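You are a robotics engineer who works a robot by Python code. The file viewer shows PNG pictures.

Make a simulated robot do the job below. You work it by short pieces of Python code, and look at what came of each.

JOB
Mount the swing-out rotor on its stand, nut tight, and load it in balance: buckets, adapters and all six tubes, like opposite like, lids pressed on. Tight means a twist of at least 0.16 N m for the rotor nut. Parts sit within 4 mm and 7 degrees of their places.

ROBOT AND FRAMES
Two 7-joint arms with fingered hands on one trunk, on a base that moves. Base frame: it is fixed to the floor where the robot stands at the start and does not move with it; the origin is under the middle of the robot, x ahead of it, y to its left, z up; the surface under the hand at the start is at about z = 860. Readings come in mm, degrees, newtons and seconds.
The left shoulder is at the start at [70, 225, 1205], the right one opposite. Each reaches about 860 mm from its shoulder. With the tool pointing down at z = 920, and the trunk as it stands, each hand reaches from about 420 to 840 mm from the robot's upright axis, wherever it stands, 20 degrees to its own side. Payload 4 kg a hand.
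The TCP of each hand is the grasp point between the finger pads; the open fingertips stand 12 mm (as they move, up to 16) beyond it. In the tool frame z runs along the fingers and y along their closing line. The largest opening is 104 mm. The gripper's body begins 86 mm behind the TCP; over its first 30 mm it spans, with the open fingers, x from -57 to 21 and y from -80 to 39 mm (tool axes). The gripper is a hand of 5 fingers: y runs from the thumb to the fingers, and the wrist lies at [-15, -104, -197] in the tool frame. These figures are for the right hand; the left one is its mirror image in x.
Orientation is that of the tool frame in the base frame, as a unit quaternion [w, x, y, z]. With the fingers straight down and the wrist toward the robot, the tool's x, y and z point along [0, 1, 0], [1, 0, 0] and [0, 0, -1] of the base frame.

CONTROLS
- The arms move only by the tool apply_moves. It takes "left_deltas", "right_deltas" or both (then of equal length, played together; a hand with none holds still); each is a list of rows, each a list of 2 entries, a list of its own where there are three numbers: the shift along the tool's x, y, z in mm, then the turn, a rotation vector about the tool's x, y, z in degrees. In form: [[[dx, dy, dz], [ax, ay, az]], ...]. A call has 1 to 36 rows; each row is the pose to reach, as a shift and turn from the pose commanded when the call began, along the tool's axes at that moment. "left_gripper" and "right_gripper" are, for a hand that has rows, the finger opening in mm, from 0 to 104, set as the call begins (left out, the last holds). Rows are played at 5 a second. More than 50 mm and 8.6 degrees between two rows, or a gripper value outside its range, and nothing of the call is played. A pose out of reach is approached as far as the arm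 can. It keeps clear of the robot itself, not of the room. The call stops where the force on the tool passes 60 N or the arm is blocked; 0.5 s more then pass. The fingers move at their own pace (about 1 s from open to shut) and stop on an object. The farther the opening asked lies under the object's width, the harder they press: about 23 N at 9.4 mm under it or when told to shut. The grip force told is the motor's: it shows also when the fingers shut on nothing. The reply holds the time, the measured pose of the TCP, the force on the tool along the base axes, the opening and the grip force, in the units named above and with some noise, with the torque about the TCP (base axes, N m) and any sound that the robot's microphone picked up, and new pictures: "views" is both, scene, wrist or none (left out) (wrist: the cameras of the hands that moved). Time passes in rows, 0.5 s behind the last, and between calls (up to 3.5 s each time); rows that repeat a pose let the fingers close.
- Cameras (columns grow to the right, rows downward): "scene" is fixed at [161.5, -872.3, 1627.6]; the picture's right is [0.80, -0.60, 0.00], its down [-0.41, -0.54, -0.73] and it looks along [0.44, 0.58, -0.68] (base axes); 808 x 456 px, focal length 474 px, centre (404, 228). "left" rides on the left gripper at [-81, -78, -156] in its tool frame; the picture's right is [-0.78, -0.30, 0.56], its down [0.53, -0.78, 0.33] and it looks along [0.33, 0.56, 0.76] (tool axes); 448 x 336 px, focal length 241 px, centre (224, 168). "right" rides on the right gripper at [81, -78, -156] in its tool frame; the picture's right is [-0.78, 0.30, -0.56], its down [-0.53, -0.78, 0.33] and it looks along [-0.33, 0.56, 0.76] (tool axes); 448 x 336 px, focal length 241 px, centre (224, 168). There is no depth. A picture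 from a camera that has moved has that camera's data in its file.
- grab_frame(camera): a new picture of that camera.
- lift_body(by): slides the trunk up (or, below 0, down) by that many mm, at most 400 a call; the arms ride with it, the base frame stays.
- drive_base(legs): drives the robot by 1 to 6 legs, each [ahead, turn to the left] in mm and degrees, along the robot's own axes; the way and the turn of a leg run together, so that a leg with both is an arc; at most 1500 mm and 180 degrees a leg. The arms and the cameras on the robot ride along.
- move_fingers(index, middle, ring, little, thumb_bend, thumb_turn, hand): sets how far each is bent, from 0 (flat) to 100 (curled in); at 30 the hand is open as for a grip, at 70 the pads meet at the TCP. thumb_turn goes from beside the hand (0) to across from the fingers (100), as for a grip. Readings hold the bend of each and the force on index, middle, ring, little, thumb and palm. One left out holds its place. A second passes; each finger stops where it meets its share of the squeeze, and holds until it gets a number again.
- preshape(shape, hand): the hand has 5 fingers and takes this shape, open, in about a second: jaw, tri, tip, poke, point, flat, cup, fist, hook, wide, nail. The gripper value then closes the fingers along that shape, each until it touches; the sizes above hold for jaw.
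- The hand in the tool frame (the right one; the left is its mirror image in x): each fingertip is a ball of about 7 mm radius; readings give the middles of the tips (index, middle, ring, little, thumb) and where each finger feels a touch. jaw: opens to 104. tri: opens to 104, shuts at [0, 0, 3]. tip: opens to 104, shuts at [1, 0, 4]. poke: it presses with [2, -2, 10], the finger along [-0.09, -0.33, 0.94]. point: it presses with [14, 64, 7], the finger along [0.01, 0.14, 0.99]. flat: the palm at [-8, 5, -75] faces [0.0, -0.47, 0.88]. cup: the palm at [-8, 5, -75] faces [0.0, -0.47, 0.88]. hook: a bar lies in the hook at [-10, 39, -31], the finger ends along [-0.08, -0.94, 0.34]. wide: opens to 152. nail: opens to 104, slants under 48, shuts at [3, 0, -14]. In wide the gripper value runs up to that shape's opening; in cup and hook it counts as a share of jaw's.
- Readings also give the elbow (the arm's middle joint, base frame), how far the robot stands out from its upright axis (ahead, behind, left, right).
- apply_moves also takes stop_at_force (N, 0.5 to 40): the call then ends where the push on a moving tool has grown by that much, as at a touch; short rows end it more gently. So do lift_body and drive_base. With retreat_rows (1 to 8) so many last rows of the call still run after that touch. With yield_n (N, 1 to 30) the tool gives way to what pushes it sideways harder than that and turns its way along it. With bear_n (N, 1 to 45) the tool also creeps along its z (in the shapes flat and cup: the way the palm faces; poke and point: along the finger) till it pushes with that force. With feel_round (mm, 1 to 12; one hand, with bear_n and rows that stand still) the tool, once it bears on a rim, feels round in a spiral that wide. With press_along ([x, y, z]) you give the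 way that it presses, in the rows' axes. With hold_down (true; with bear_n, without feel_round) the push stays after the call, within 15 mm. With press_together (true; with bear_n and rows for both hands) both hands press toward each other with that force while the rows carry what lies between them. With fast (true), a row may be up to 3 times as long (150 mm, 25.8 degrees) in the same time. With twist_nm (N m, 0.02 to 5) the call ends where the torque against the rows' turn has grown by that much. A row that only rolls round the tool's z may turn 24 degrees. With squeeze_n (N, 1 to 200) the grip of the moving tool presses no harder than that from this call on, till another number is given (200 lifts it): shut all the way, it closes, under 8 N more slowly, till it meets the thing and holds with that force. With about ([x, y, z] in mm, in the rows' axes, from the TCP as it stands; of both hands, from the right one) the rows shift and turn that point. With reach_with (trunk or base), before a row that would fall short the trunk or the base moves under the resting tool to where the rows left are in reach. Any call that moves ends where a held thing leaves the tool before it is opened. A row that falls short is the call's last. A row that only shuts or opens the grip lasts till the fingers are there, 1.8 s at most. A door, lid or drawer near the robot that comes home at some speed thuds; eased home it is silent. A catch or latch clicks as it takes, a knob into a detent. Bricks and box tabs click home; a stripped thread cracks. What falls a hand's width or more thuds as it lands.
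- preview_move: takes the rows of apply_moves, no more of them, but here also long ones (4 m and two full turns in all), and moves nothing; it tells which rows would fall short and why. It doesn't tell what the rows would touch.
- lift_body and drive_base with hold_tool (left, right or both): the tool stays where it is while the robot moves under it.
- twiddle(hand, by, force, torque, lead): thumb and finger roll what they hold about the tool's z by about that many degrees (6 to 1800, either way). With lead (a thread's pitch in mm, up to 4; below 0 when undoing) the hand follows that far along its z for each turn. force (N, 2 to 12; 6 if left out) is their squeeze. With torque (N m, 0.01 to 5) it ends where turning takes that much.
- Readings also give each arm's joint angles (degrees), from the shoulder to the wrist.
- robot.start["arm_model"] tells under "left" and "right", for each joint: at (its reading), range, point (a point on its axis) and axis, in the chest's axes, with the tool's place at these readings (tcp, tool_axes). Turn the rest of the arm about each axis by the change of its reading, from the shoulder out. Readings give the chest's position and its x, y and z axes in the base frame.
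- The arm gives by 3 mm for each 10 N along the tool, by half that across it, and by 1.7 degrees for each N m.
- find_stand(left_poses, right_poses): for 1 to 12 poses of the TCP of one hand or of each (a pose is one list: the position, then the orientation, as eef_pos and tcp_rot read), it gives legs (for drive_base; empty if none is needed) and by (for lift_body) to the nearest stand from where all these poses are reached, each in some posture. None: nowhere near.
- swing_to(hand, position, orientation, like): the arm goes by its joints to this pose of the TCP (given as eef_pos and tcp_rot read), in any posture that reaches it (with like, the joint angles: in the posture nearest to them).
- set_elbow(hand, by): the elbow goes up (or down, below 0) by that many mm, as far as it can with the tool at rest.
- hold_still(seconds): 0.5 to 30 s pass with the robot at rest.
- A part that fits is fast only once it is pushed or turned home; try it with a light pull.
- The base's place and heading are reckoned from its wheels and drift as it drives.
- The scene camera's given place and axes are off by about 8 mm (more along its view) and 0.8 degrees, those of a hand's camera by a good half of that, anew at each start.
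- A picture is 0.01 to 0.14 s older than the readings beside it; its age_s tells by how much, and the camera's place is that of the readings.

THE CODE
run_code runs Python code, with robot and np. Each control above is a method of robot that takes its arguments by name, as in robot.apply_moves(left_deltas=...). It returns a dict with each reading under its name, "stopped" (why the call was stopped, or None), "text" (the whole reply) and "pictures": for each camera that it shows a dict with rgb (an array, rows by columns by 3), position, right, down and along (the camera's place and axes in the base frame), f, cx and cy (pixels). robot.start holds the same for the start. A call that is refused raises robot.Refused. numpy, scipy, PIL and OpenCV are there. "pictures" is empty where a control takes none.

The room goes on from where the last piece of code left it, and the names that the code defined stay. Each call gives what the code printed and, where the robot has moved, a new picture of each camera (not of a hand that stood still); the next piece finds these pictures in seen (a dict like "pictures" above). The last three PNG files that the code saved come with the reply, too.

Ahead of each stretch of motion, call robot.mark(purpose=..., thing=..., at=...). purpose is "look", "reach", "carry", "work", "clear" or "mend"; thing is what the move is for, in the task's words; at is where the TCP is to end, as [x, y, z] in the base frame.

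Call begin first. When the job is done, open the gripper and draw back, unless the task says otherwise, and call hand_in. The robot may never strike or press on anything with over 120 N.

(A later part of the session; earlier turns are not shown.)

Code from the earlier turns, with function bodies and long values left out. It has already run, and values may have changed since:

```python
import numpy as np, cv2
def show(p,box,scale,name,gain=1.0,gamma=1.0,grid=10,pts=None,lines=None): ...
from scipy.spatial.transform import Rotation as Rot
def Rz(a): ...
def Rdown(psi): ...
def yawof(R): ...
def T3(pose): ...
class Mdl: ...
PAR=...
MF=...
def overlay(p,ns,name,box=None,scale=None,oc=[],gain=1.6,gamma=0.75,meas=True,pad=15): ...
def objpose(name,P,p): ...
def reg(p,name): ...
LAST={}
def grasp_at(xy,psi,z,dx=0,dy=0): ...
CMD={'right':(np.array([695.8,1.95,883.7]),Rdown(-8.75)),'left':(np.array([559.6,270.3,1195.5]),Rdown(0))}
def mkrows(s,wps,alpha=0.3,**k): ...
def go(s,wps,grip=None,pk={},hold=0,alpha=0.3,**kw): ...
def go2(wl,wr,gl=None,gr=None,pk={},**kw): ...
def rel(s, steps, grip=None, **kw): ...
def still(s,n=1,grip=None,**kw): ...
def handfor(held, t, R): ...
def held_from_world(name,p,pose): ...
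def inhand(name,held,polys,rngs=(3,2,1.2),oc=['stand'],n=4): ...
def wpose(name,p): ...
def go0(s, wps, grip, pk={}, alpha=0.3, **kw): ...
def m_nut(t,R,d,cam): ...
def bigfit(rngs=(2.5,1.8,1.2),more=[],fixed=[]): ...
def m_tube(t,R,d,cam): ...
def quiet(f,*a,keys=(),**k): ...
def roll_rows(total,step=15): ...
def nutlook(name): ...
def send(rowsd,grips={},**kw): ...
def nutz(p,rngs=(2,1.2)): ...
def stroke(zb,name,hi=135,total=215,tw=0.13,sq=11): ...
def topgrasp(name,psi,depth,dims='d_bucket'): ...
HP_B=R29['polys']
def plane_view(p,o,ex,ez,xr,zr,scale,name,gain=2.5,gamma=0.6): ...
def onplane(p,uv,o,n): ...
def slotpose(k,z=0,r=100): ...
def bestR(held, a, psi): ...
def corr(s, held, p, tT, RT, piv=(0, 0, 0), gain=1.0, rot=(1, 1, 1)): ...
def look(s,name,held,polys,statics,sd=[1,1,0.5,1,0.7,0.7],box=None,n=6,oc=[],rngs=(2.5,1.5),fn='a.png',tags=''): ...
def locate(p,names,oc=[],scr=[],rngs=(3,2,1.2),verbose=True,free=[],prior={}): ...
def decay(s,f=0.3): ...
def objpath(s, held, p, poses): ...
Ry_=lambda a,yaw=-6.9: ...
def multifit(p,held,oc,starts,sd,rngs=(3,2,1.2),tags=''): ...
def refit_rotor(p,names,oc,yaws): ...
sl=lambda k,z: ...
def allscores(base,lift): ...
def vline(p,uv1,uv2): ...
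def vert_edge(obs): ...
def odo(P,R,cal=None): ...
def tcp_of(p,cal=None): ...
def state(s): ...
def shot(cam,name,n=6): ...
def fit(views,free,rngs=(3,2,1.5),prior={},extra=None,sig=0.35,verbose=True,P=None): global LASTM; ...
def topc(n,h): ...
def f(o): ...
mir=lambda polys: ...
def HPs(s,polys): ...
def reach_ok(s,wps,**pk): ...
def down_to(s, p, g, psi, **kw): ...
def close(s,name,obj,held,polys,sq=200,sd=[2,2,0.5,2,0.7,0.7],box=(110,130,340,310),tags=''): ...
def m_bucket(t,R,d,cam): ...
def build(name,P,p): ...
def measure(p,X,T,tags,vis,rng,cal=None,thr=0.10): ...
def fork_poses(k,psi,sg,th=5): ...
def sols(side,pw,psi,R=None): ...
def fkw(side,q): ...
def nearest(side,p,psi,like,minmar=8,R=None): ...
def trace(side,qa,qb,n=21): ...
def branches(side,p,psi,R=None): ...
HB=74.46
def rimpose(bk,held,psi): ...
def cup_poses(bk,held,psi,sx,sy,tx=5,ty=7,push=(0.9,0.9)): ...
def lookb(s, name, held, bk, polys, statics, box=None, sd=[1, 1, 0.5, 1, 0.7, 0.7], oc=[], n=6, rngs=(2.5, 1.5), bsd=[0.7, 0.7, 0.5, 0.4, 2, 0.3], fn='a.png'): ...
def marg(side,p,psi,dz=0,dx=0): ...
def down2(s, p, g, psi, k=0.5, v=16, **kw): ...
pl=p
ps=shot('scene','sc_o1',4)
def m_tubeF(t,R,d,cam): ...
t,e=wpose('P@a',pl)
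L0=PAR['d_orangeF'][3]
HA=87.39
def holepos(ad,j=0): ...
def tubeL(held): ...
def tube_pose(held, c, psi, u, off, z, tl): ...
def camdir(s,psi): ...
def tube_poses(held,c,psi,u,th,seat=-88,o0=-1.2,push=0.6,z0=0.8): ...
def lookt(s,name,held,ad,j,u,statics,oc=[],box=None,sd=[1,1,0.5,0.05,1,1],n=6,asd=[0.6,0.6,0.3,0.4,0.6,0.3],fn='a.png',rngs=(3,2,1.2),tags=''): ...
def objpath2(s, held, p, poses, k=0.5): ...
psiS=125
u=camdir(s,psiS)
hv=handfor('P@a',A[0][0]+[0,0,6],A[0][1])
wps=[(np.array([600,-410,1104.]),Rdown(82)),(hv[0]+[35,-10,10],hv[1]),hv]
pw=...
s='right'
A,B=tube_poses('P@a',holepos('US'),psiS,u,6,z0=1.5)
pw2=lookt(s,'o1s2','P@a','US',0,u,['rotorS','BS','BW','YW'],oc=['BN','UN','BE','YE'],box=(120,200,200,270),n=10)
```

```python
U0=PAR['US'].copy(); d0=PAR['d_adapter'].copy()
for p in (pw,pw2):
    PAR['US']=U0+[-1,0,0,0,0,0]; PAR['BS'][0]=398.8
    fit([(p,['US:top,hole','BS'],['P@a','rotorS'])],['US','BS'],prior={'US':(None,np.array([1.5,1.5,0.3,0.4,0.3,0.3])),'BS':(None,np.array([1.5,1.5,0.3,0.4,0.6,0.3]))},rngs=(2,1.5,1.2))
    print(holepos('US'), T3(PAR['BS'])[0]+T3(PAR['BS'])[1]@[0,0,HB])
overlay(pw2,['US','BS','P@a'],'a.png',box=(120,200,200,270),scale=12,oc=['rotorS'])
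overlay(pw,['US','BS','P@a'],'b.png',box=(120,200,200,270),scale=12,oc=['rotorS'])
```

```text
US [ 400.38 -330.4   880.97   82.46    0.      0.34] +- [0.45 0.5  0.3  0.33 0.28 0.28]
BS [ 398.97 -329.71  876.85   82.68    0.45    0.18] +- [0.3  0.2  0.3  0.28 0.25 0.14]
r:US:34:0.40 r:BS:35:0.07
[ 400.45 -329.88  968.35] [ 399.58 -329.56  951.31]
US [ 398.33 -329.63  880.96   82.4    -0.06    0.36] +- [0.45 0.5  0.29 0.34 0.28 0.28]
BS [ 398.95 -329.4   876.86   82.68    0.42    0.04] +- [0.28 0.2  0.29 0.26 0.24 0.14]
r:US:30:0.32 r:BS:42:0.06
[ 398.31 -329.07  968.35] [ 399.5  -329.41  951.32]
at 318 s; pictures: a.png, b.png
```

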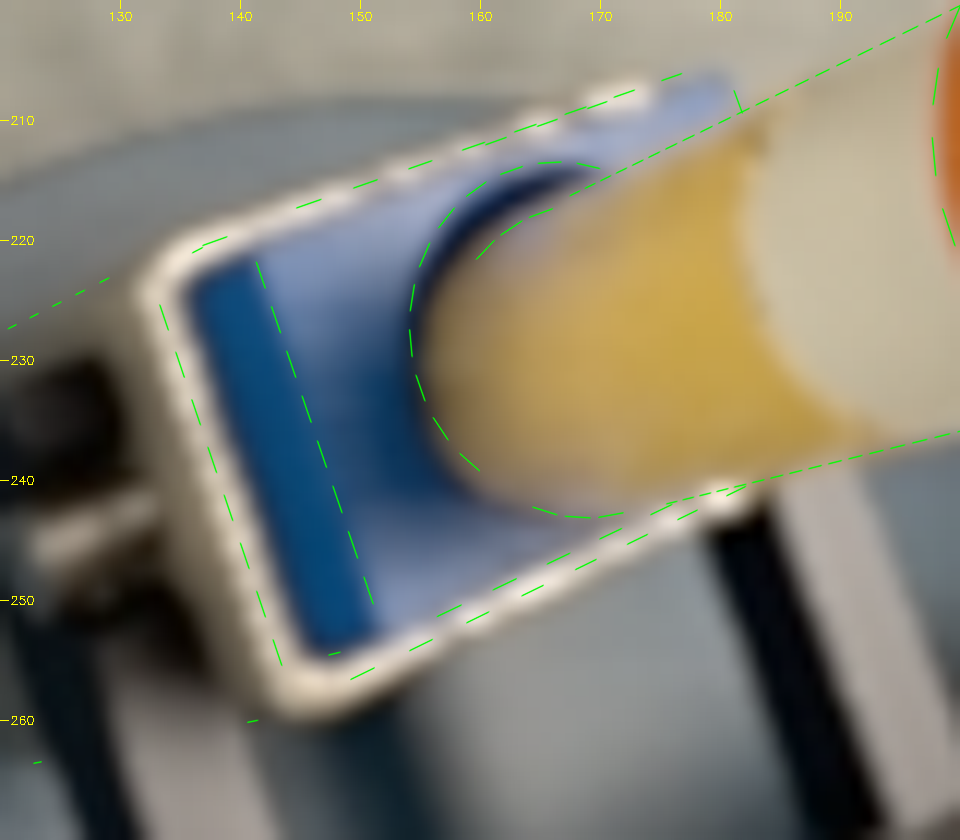

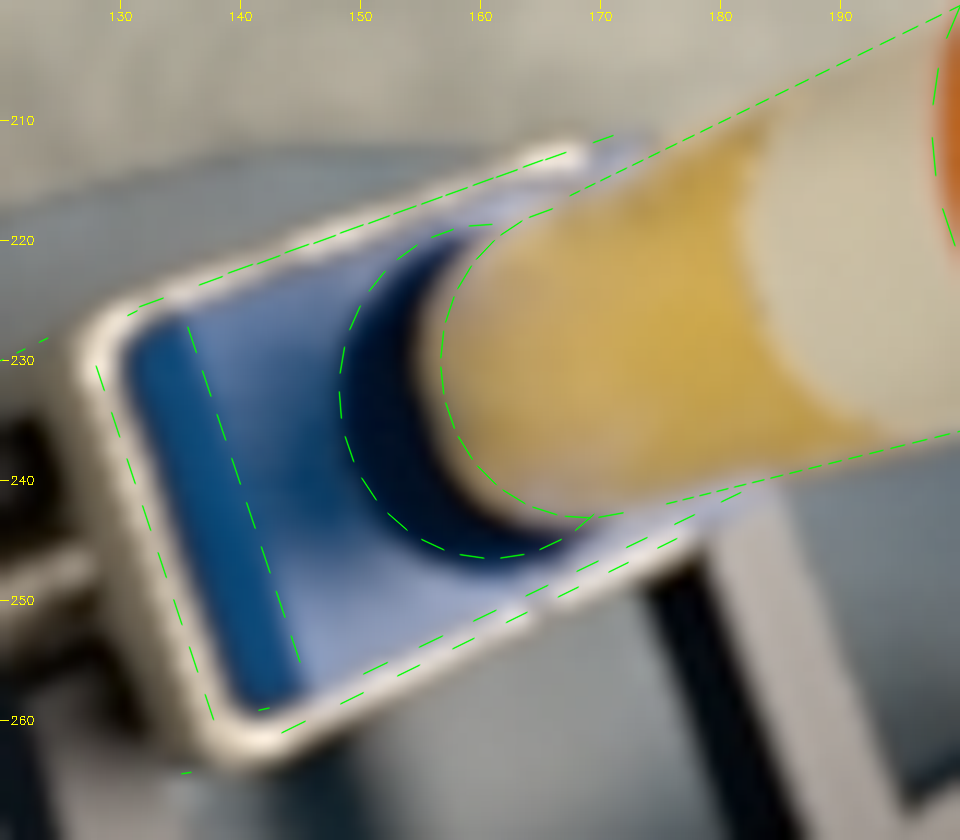

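```python
s='right'
PAR['P@a']=np.array([-1.5,2.05,3.5,-30.26,-0.05,-0.22])
PAR['US']=np.array([399.5,-329.5,880.6,82.6,0,0])
def tipinfo(held,p,ad,j,u):
    t,R=objpose(held,PAR,p); d=t-R@[0,0,tubeL(held)]-holepos(ad,j); v=np.cross([0,0,1.],u)
    print('   end from hole: along %.2f across %.2f up %.2f; lean along %.1f across %.1f'%(d@u,d@v,d[2],np.degrees(R[:,2]@u),np.degrees(R[:,2]@v)))
tipinfo('P@a',pw2,'US',0,u)
A,B=tube_poses('P@a',holepos('US'),psiS,u,6,z0=1.5)
r=go(s,objpath(s,'P@a',pw2,[A[1]]+B),pk=dict(v=4.5,w=1.5,blend=0.5),alpha=0,stop_at_force=3)
p=shot(s,'o1s3',6); p['polys']=HPs(s,HP_B); pw3=p
locate(p,['rotorS','BS'],['P@a','US','BW','YW','BN','UN','BE','YE'],verbose=False)
PAR['O@a']=PAR['P@a'].copy(); fit([(p,['O@a:top,cb,cs'],['US'])],['O@a'],prior={'O@a':(None,np.array([1,1,1,0.05,1,1]))},rngs=(2.5,1.5))
print(wpose('O@a',p)); overlay(p,['O@a','US','BS','rotorS'],'a.png',box=(130,150,290,300),scale=6)
```

```text
end from hole: along 0.22 across 2.18 up 1.76; lean along 6.0 across -0.1
t=323.3 right pos=[403.4, -325.4, 997.2] yaw=125.0 tilt=0.6 F=[0.0, 0.9, 0.6] M=[-0.01, -0.01, -0.07] w=24.1 gf=15.9 ff=[9.4, 6.0, 0.0, 0.1, 15.0, 0.0] elbow=[410.9, -677.1, 1326.0] stopped=stopped in row 23 (right hand): the force on the tool changed by as much as was asked; the commanded pose now lies on the row's line, as far along as the tool got
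   > stopped in row 23 (right hand): the force on the tool changed by as much as was asked; the commanded pose now lies on the row's line, as far along as the tool got
O@a [ -1.62   2.66   4.43 -30.26  -1.43   2.41] +- [0.25 0.25 0.49 0.05 0.69 0.63]
r:O@a:37:0.32
(array([ 399.26, -329.2 , 1002.19]), array([94.62, -1.2 ,  2.8 ]))
at 323 s; pictures: scene, right, a.png
```

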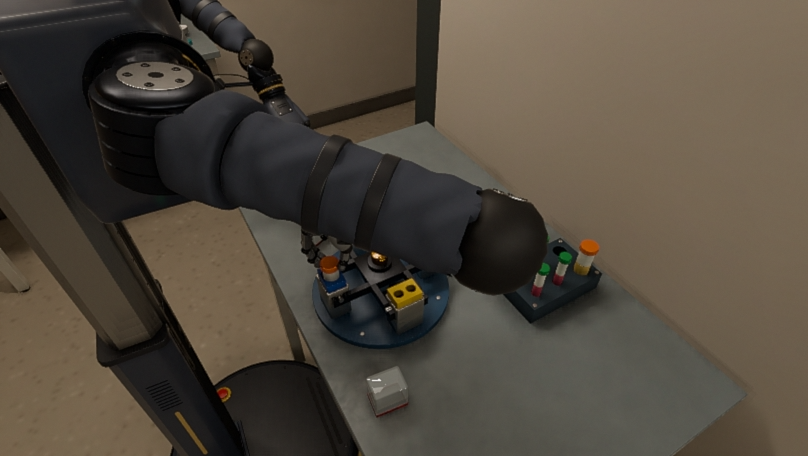

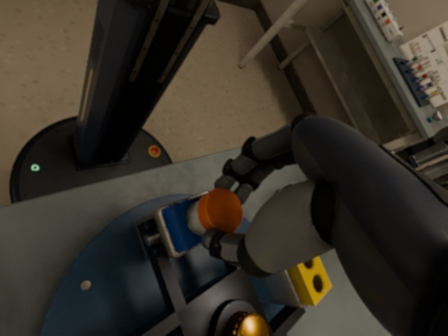

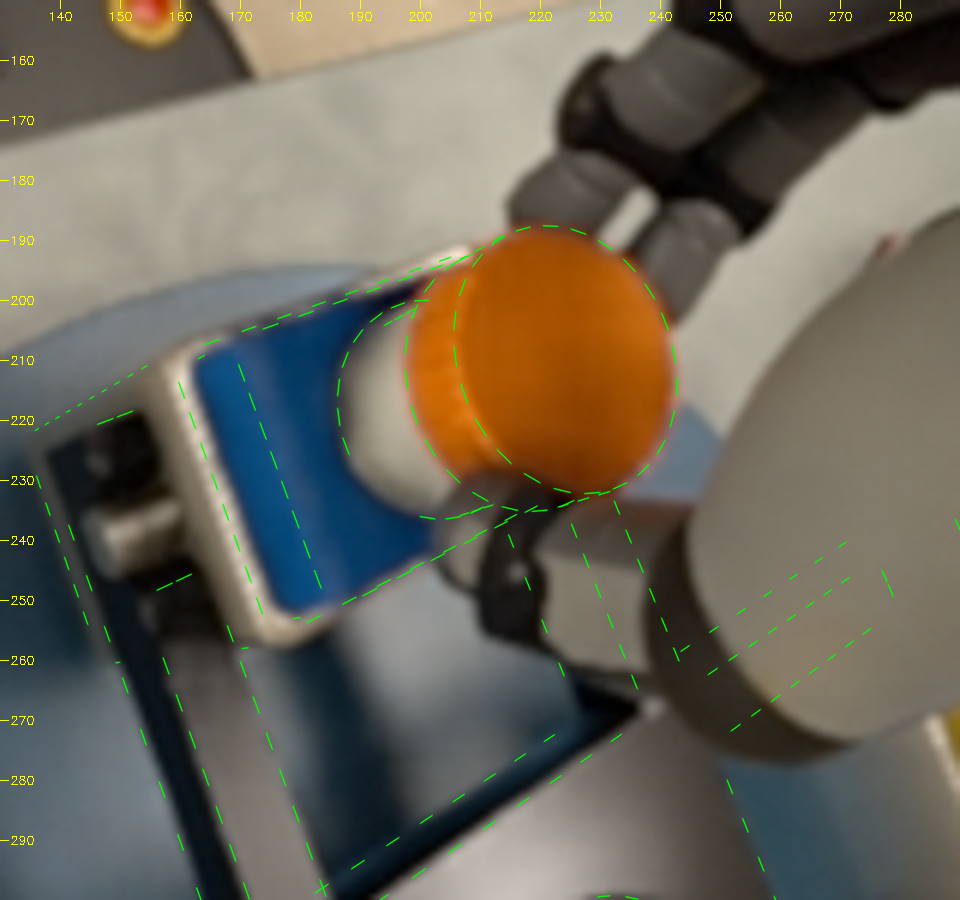

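```python
s='right'
P,Rc=CMD[s]
psiG=48; gG=grasp_at(PAR['G1'],psiG,PAR['G1'][2]-1.2,dy=1.0); print(gG)
wps=[(np.array([560,-420,1045.]),Rdown(88)),(gG+[0,0,48],Rdown(psiG))]
ok=reach_ok(s,[(P+[0,0,42],Rdown(125))]+wps+[(gG,Rdown(psiG))],w=8.4); print(ok)
if ok:
    robot.mark(purpose='clear',thing='tube',at=[float(x) for x in P+[0,0,42]])
    go0(s,[(P+[0,0,42],Rdown(125))],46,alpha=0)
    PAR['OS']=np.array([399.4,-329.4,1001.5,0,0,0])
    p=shot(s,'afterO1',6); p['polys']=HPs(s,HP_B)
    locate(p,['rotorS','BS','BW','YW'],oc=['BE','BN','YE','UN','US','OS'],verbose=False)
    fit([(p,['OS'],['rotorS','US'])],['OS'],prior={'OS':(None,np.array([1,1,2,0.1,1,1]))},rngs=(2.5,1.5)); print(PAR['rotorS'])
    overlay(p,['OS','US','BS','rotorS'],'a.png',box=(100,150,280,300),scale=5)
    robot.mark(purpose='reach',thing='tube',at=[float(x) for x in gG])
    go(s,wps,grip=40,pk=dict(blend=60))
    p=shot(s,'g1a',6); p['polys']=HPs(s,HP_B)
    locate(p,['G1','G2','G3','G4','O2']); overlay(p,['G1','G2','G3','G4'],'b.png',box=(120,150,300,336),scale=4.5); pG=p; print(LAST['r']['right_joint angles'],LAST['r']['chest position'])
```

```text
[ 723.4  -496.75  980.01]
True
t=325.3 right pos=[402.8, -328.9, 1038.3] yaw=125.0 tilt=0.1 F=[0.1, 0.4, -0.9] M=[0.03, -0.02, 0.01] w=45.5 gf=0.0 ff=[0.1, 0.1, 0.1, 0.1, 0.0, 0.0] elbow=[402.2, -691.9, 1345.5] stopped=None
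   measured-commanded [-1.57 -1.84 -1.09] [ 0.01 -0.05 -0.  ]
OS [ 399.23 -330.04 1002.42   -0.      0.16   -0.26] +- [0.11 0.34 0.64 0.1  0.7  0.38]
r:OS:42:0.15
[ 498.8 -341.3  922.9   -6.9    0.     0. ]
t=328.2 right pos=[725.5, -494.7, 1026.4] yaw=48.1 tilt=0.6 F=[-0.6, 0.8, 0.2] M=[0.05, 0.01, 0.0] w=39.7 gf=0.1 ff=[0.0, 0.0, 0.0, 0.2, 0.0, 0.0] elbow=[407.8, -685.2, 1354.8] stopped=None
   measured-commanded [-0.86  0.55 -2.06] [0.34 0.39 0.02]
e_g1a [ 0.16  0.05 -0.12 -0.02 -0.01  0.02] +- [0.17 0.11 0.26 0.08 0.09 0.06]
r:G1:64:0.22 r:G2:57:0.17 r:G3:62:0.19 r:G4:23:0.22
[83.7, 48.2, -109.4, 82.3, 114.6, -33.7, -40.2] [187.0, -182.8, 1385.1]
at 328 s; pictures: scene, right, a.png, b.png
```

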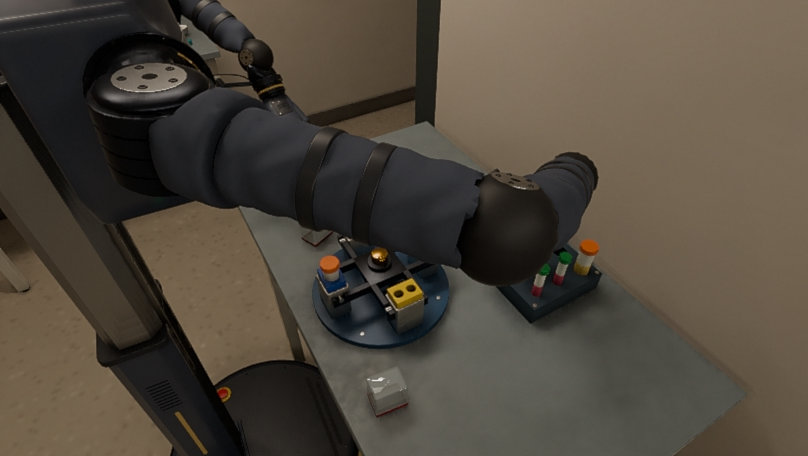

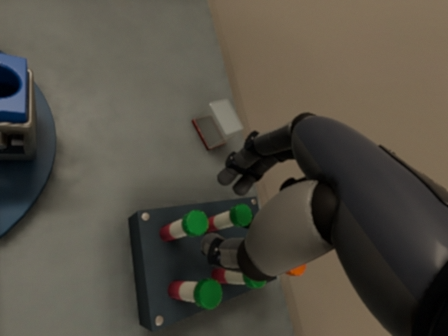

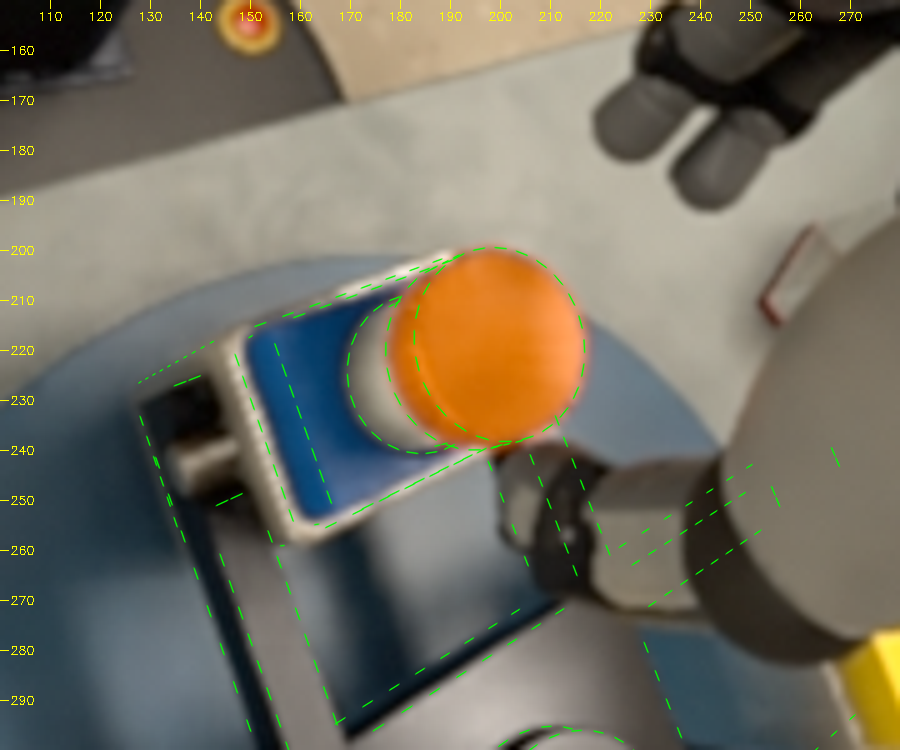

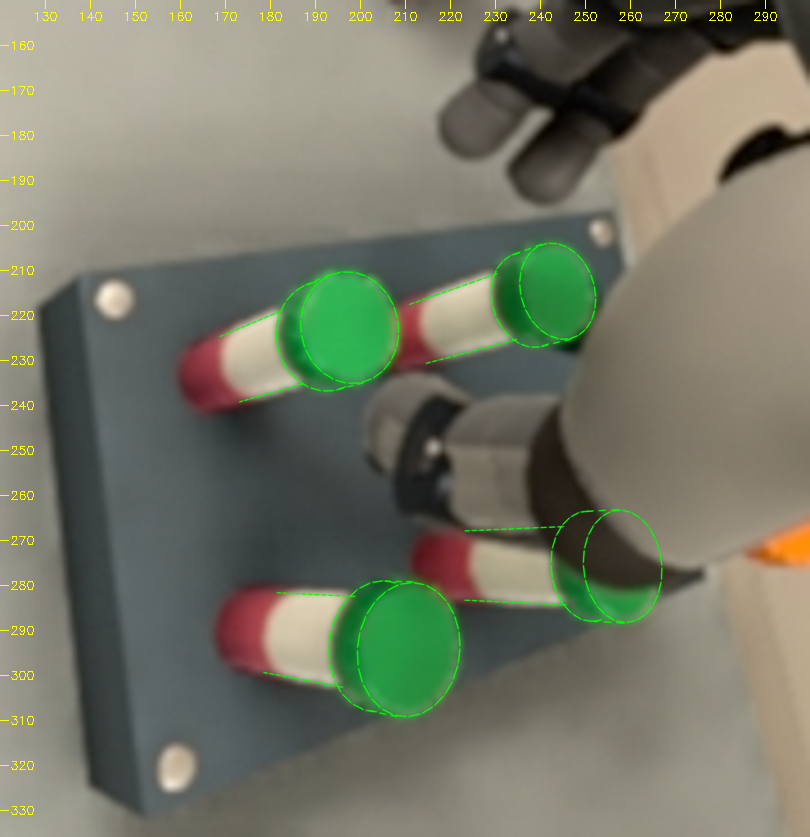

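```python
def pick_tube(s,p,obj,psi,held,full,statics,name,lift,sq=16):
    g=grasp_at(PAR[obj],psi,PAR[obj][2]-1.8,dy=1.2)
    r=down2(s,p,g,psi,k=0.3,stop_at_force=4)
    if r['stopped']: return None
    q=shot(s,name+'d',4); q['polys']=HPs(s,HP_B); locate(q,statics,verbose=False)
    d=g-tcp_of(q)[0]; print('   off before closing',d)
    if np.abs(d).max()>1.2: r=rel(s,[tuple(d*0.9)]*5,grip=0,squeeze_n=sq)
    else: r=still(s,2,grip=0,squeeze_n=sq)
    print(r.get(s+'_touch'))
    q=shot(s,name+'c',4); q['polys']=HPs(s,HP_B); h=held_from_world(held,q,PAR[obj]); print(h)
    if min(r[s+'_finger forces'][0],r[s+'_finger forces'][1])<1.5:
        print('not all three tips bear'); overlay(q,[held],'a.png',box=(140,160,270,270),scale=7); return None
    P,Rc=CMD[s]
    robot.mark(purpose='carry',thing='tube',at=[float(x) for x in lift[1]])
    r=go(s,[(P+[0,0,50],Rc),lift[0](P)],pk=dict(v=26,blend=20),alpha=0)
    q=shot(s,name+'l',6); q['polys']=HPs(s,HP_B); PAR[full]=PAR[held].copy(); print(r.get(s+'_touch'))
    return q
s='right'
hW=holepos('YW',1); print(hW,holepos('YW',-1))
pl=pick_tube(s,pG,'G1',psiG,'G@a','H@a',['G1','G2','G3','G4'],'g1',(lambda P:(P+[-8,8,128],Rdown(52)),hW+[0,0,35]))
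if pl is not None:
    fit([(pl,['H@a'])],['H@a',('d_greenF',[3])],prior={'H@a':(None,np.array([2,2,0.7,0.05,2,2])),'d_greenF':(np.array([11.2,11.22,8.22,116.3]),np.array([1,1,1,1.]))},rngs=(4,3,2,1.2))
    overlay(pl,['H@a'],'a.png',box=(130,160,260,270),scale=8)
    ps=shot('scene','sc_g1',4); t,e=wpose('H@a',pl); PAR['Htmp']=np.array([*t,*e]); overlay(ps,['Htmp'],'b.png')
```

```text
[ 522.24 -243.57  967.87] [ 497.18 -240.29  967.9 ]
t=330.9 right pos=[725.9, -497.1, 977.8] yaw=48.2 tilt=0.4 F=[0.0, 0.3, 0.0] M=[0.0, 0.04, 0.0] w=39.7 gf=0.0 ff=[0.0, 0.0, 0.0, 0.0, 0.0, 0.1] elbow=[412.3, -674.7, 1324.1] stopped=None
   measured-commanded [-0.76 -0.6  -2.3 ] [0.36 0.3  0.14]
   off before closing [1.45 0.77 0.92]
t=332.4 right pos=[726.6, -495.5, 979.4] yaw=48.2 tilt=0.6 F=[-0.1, 0.8, 0.1] M=[0.03, -0.01, 0.01] w=14.7 gf=16.4 ff=[5.3, 4.9, 0.0, 0.1, 10.9, 0.1] elbow=[411.5, -675.5, 1327.8] stopped=None
   measured-commanded [-1.05  0.08 -2.12] [0.29 0.38 0.21]
[[5.8, 8.7, 3.8], [-5.6, 10.1, 3.5], None, None, [-0.8, -10.0, 2.8]]
[ -1.85  -0.09   2.35 -48.21  -0.11  -0.37]
t=334.3 right pos=[717.5, -487.1, 1106.2] yaw=51.8 tilt=0.2 F=[-0.1, 0.4, 0.6] M=[0.0, -0.01, -0.02] w=13.4 gf=16.2 ff=[7.6, 7.9, 0.0, 0.0, 15.1, 0.1] elbow=[392.3, -697.6, 1390.0] stopped=None
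   measured-commanded [-1.4  -0.07 -2.24] [ 0.19 -0.06 -0.14]
[[7.1, 9.8, 4.0], [-6.1, 10.2, 4.1], None, None, [0.2, -9.2, 2.0]]
H@a [  0.15  -0.27   2.8  -48.21  -1.19   1.12] +- [0.26 0.24 0.47 0.05 0.07 0.22]
d_greenF [ 11.2   11.22   8.22 115.49] +- [0.92]
r:H@a:91:0.21
at 334 s; pictures: scene, right, a.png, b.png
```

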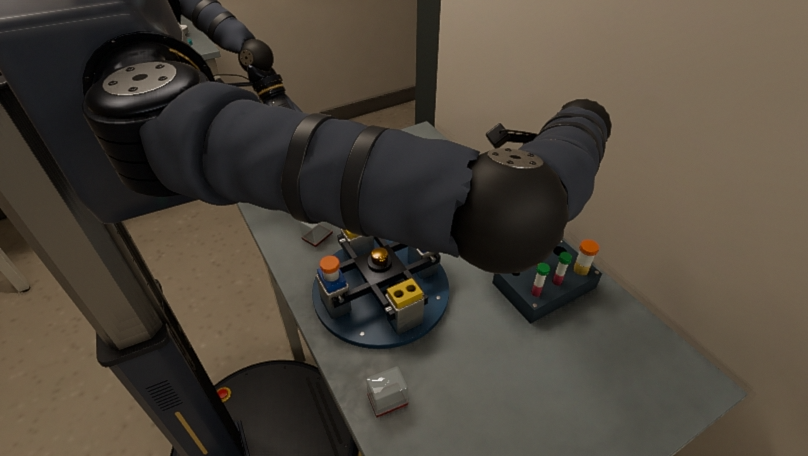

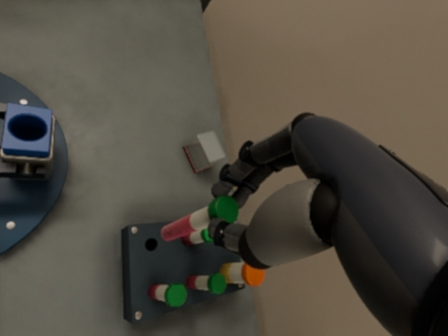

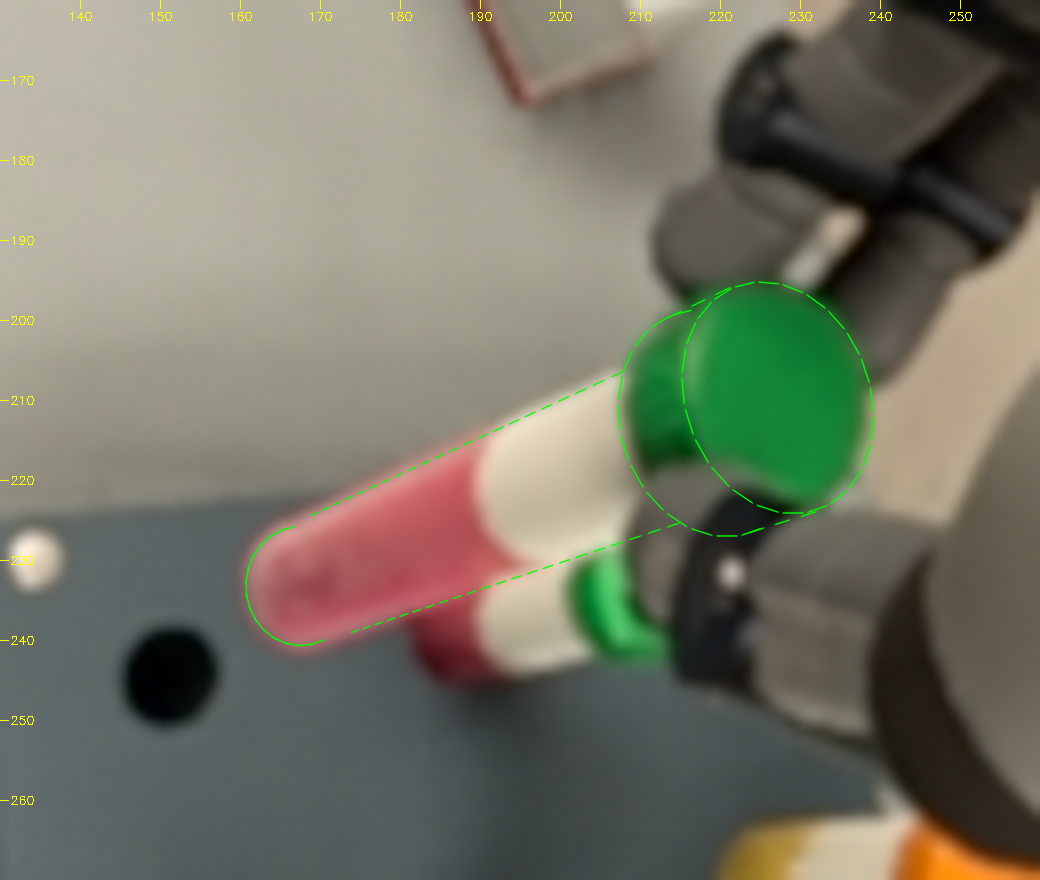

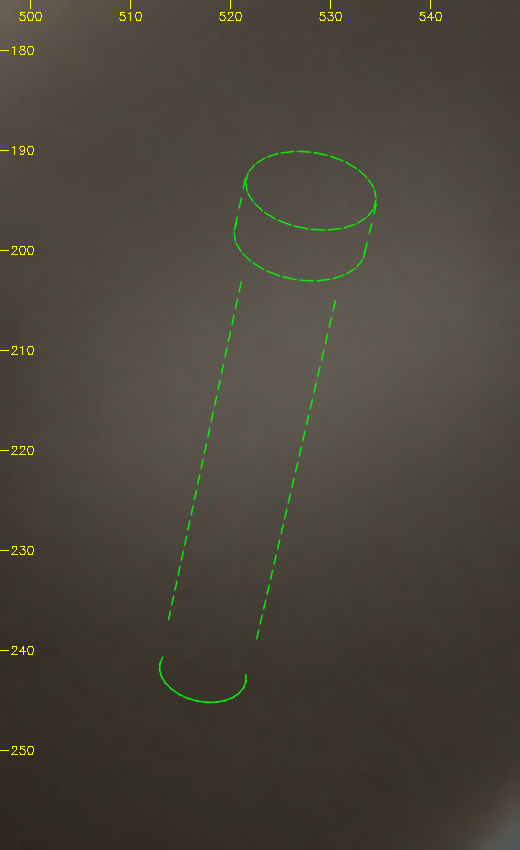

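```python
s='right'
PAR['d_greenF'][3]=116.3
fit([(pl,['H@a'])],['H@a'],prior={'H@a':(None,np.array([2,2,0.7,0.05,2,2]))},rngs=(2,1.2))
def lookh(s,name,held,ad,bk,j,u,statics,oc=[],box=None,n=8,refit=True,tags=':top,cb,cs,bs'):
    # bucket and adapter against the tube, the tube's own pose only lightly refitted
    p=shot(s,name,n); p['polys']=HPs(s,HP_B)
    base=[x.split(':')[0] for x in statics]
    locate(p,statics+[bk],[held,ad]+oc,verbose=False)
    h0=PAR[held].copy()
    fit([(p,[ad+':top,hole',bk],base+oc+[held])],[ad,bk],prior={ad:(None,np.array([0.5,0.5,0.2,0.3,0.3,0.2])),bk:(None,np.array([0.5,0.5,0.3,0.3,0.6,0.2]))},rngs=(2,1.2))
    if refit: fit([(p,[held+tags],base+oc+[ad])],[held],prior={held:(None,np.array([0.3,0.3,0.2,0.05,0.3,0.3]))},rngs=(2,1.2),verbose=False)
    print('   held moved',PAR[held]-h0,'e',PAR[p['drift']],'rotor',PAR['rotorS'][3].round(2))
    tipinfo(held,p,ad,j,u)
    if box: overlay(p,[held,ad,bk],'a.png',box=box,scale=min(1000/(box[2]-box[0]),900/(box[3]-box[1])),oc=oc+base)
    return p
psiW=83; u=camdir(s,psiW); print(u)
A,B=tube_poses('H@a',holepos('YW',1),psiW,u,7,seat=-82)
hv=handfor('H@a',A[0][0]+[0,0,5],A[0][1]); print(hv[0],yawof(hv[1]))
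wps=[(hv[0]+[28,-35,12],hv[1]),hv]
if reach_ok(s,wps+[handfor('H@a',*B[-1])],w=8.4,v=48):
    go(s,wps)
    pw=lookh(s,'g1w','H@a','YW','BW',1,u,['rotorS','BS','US'],oc=['BN','UN','BE','YE','OS'],box=(115,190,215,280))
    print(LAST['r']['right_joint angles'])
```

```text
H@a [  0.1   -0.21   2.91 -48.21  -1.16   0.97] +- [0.26 0.24 0.47 0.05 0.07 0.12]
r:H@a:91:0.20
[-0.8 -0.6  0. ]
[ 511.93 -251.15 1091.39] 83.35722943163995
t=336.6 right pos=[513.2, -248.6, 1093.5] yaw=83.3 tilt=8.1 F=[2.1, -0.3, 0.7] M=[0.02, -0.03, -0.07] w=13.3 gf=16.2 ff=[8.0, 7.9, 0.0, 0.1, 14.6, 0.0] elbow=[436.1, -661.8, 1377.4] stopped=None
   measured-commanded [-1.85  1.81  1.01] [ 0.19  0.18 -0.12]
YW [ 509.85 -241.71  880.63   -7.46   -0.21    0.05] +- [0.27 0.33 0.19 0.23 0.21 0.17]
BW [ 509.28 -241.24  876.85   -7.17    0.32    0.56] +- [0.26 0.38 0.3  0.25 0.3  0.17]
r:YW:51:0.21 r:BW:24:0.07
   held moved [ 0.    0.34 -0.2   0.   -0.41 -0.32] e [-0.15  0.14  0.96 -0.06 -0.02 -0.04] rotor -6.97
   end from hole: along -0.56 across -1.90 up 13.16; lean along 7.2 across -0.3
[91.1, 41.5, -114.4, 131.2, 68.0, -28.3, 1.9]
at 337 s; pictures: scene, right, a.png
```

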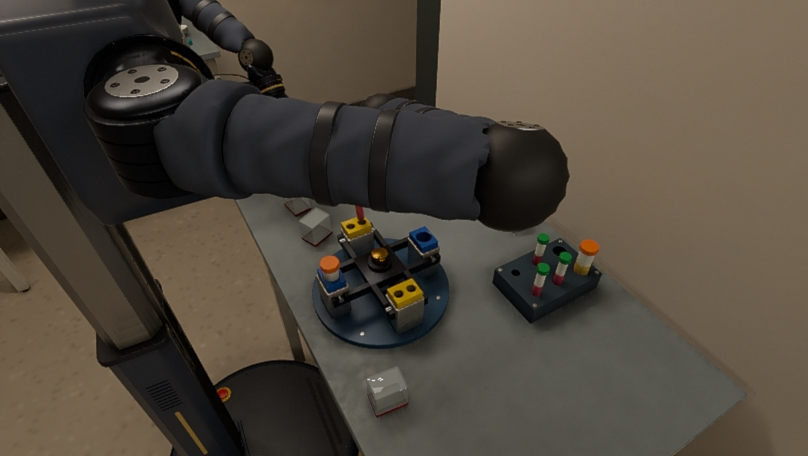

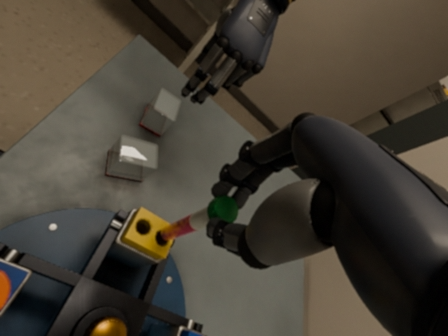

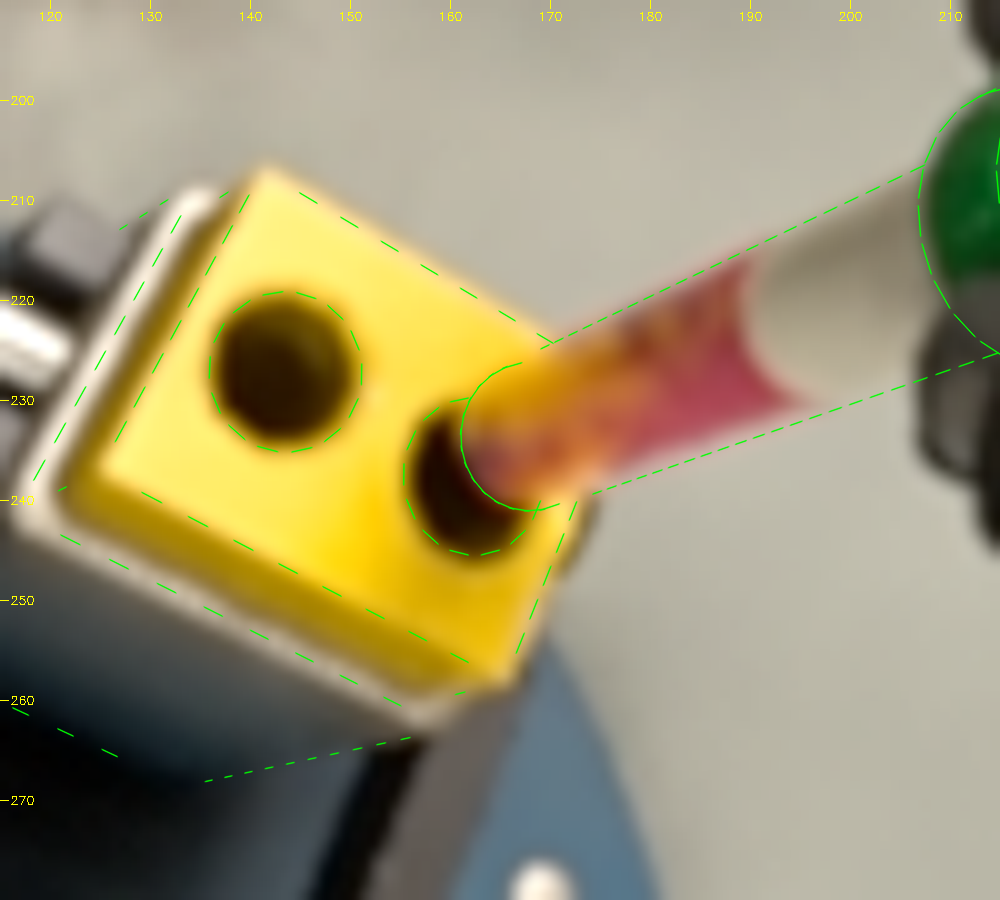

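```python
s='right'
PAR['H@a']=np.array([0.1,-0.15,2.9,-48.21,-1.22,0.92]); tipinfo('H@a',pw,'YW',1,u)
A,B=tube_poses('H@a',holepos('YW',1),psiW,u,7,seat=-82,z0=2.2,o0=-1.0)
go(s,objpath2(s,'H@a',pw,A),pk=dict(v=5,w=2,blend=2),alpha=0,stop_at_force=2.5)
pw2=lookh(s,'g1w2','H@a','YW','BW',1,u,['rotorS','BS','US'],oc=['BN','UN','BE','YE','OS'],box=(135,200,205,260),refit=False,n=10)
show(pw2,(135,200,205,260),14,'b.png',gain=1.3,gamma=0.85)
```

```text
end from hole: along -0.21 across -2.43 up 13.30; lean along 6.9 across 0.1
t=338.1 right pos=[514.4, -252.2, 1080.6] yaw=83.5 tilt=8.1 F=[-0.3, 0.4, -0.2] M=[0.01, -0.01, -0.01] w=13.3 gf=15.7 ff=[8.2, 8.1, 0.1, 0.0, 14.7, 0.2] elbow=[437.3, -660.5, 1372.5] stopped=None
   measured-commanded [-0.51 -0.5  -0.36] [ 0.41  0.26 -0.06]
YW [ 509.71 -241.47  880.7    -7.41   -0.12   -0.01] +- [0.28 0.33 0.19 0.24 0.21 0.17]
BW [ 509.25 -241.39  876.81   -7.11    0.2     0.51] +- [0.26 0.35 0.3  0.24 0.27 0.17]
r:YW:49:0.28 r:BW:27:0.07
   held moved [0. 0. 0. 0. 0. 0.] e [-0.28  0.36  1.12  0.02 -0.   -0.04] rotor -6.84
   end from hole: along -0.84 across 0.74 up 1.44; lean along 7.1 across 0.3
at 338 s; pictures: scene, right, a.png, b.png
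```

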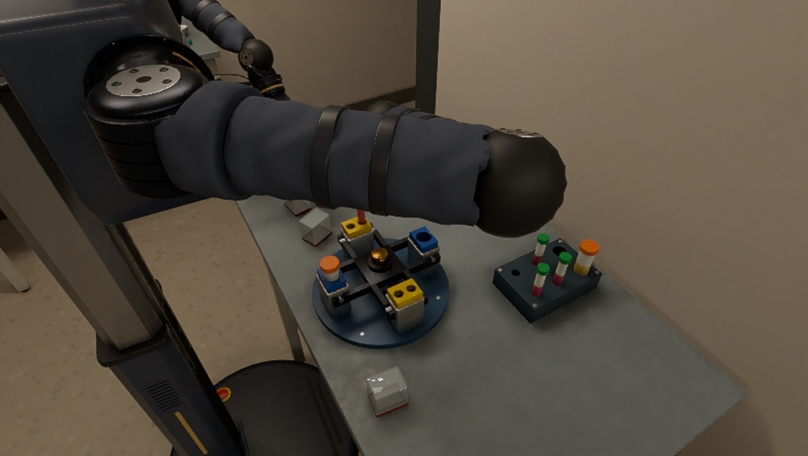

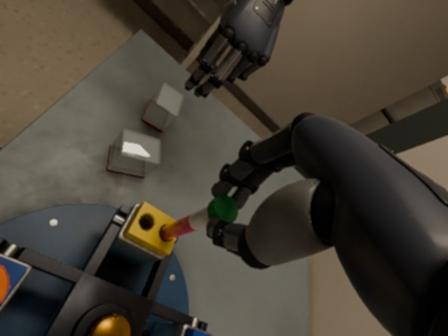

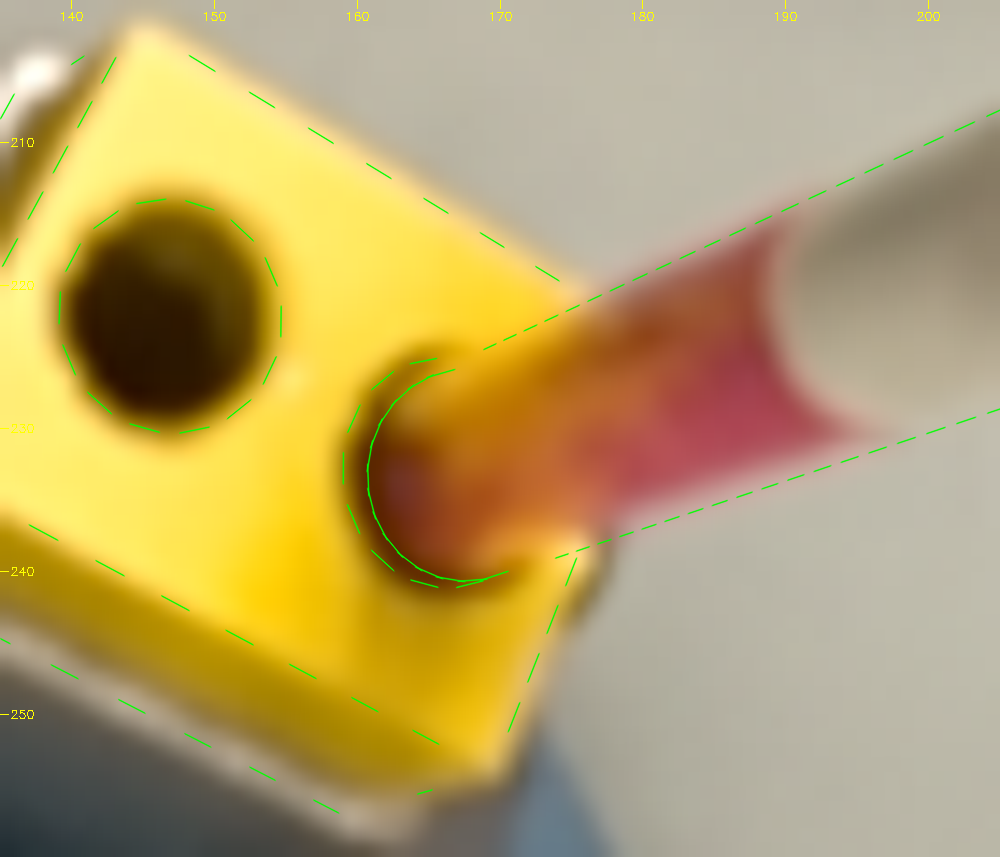

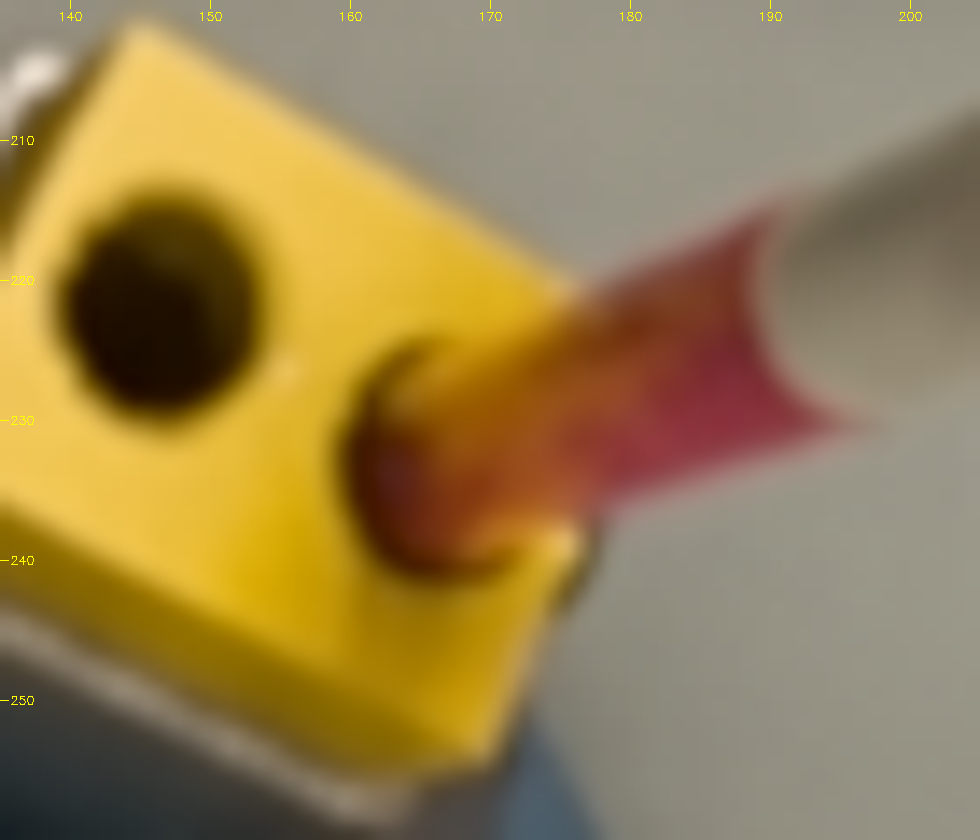

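```python
s='right'
v=np.cross([0,0,1.],u)
A,B=tube_poses('H@a',holepos('YW',1)+0.35*v,psiW,u,7,seat=-86,o0=-0.8,push=0.4)
r=go(s,objpath(s,'H@a',pw2,B),pk=dict(v=4.5,w=1.5,blend=0.5),alpha=0,stop_at_force=3)
def after_tube(name,held,cap,ad,statics,oc):
    p=shot('right',name,6); p['polys']=HPs('right',HP_B)
    locate(p,statics,[held,ad]+oc,verbose=False)
    PAR[cap]=PAR[held].copy(); fit([(p,[cap+':top,cb,cs'],[ad])],[cap],prior={cap:(None,np.array([1,1,1,0.05,1,1]))},rngs=(2.5,1.5))
    print(wpose(cap,p),PAR['rotorS'][3]); overlay(p,[cap,ad]+statics,'a.png',box=(130,150,290,300),scale=6); return p
pw3=after_tube('g1w3','H@a','G@a','YW',['rotorS','BW'],['BN','UN','BE','YE','OS','BS','US'])
```

```text
t=343.2 right pos=[525.3, -242.3, 1003.2] yaw=83.1 tilt=1.2 F=[-0.9, -0.5, 1.8] M=[-0.04, 0.02, 0.0] w=14.2 gf=15.8 ff=[9.6, 9.1, 0.0, 0.0, 16.0, 0.0] elbow=[468.2, -625.5, 1338.2] stopped=stopped in row 23 (right hand): the force on the tool changed by as much as was asked; the commanded pose now lies on the row's line, as far along as the tool got
   > stopped in row 23 (right hand): the force on the tool changed by as much as was asked; the commanded pose now lies on the row's line, as far along as the tool got
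G@a [  0.59  -1.     2.73 -48.21  -1.71   2.05] +- [0.3  0.3  0.58 0.05 0.68 0.68]
r:G@a:38:0.30
(array([ 523.52, -242.8 , 1006.72]), array([34.91, -0.67,  1.39])) -6.922146203015371
at 343 s; pictures: scene, right, a.png
```

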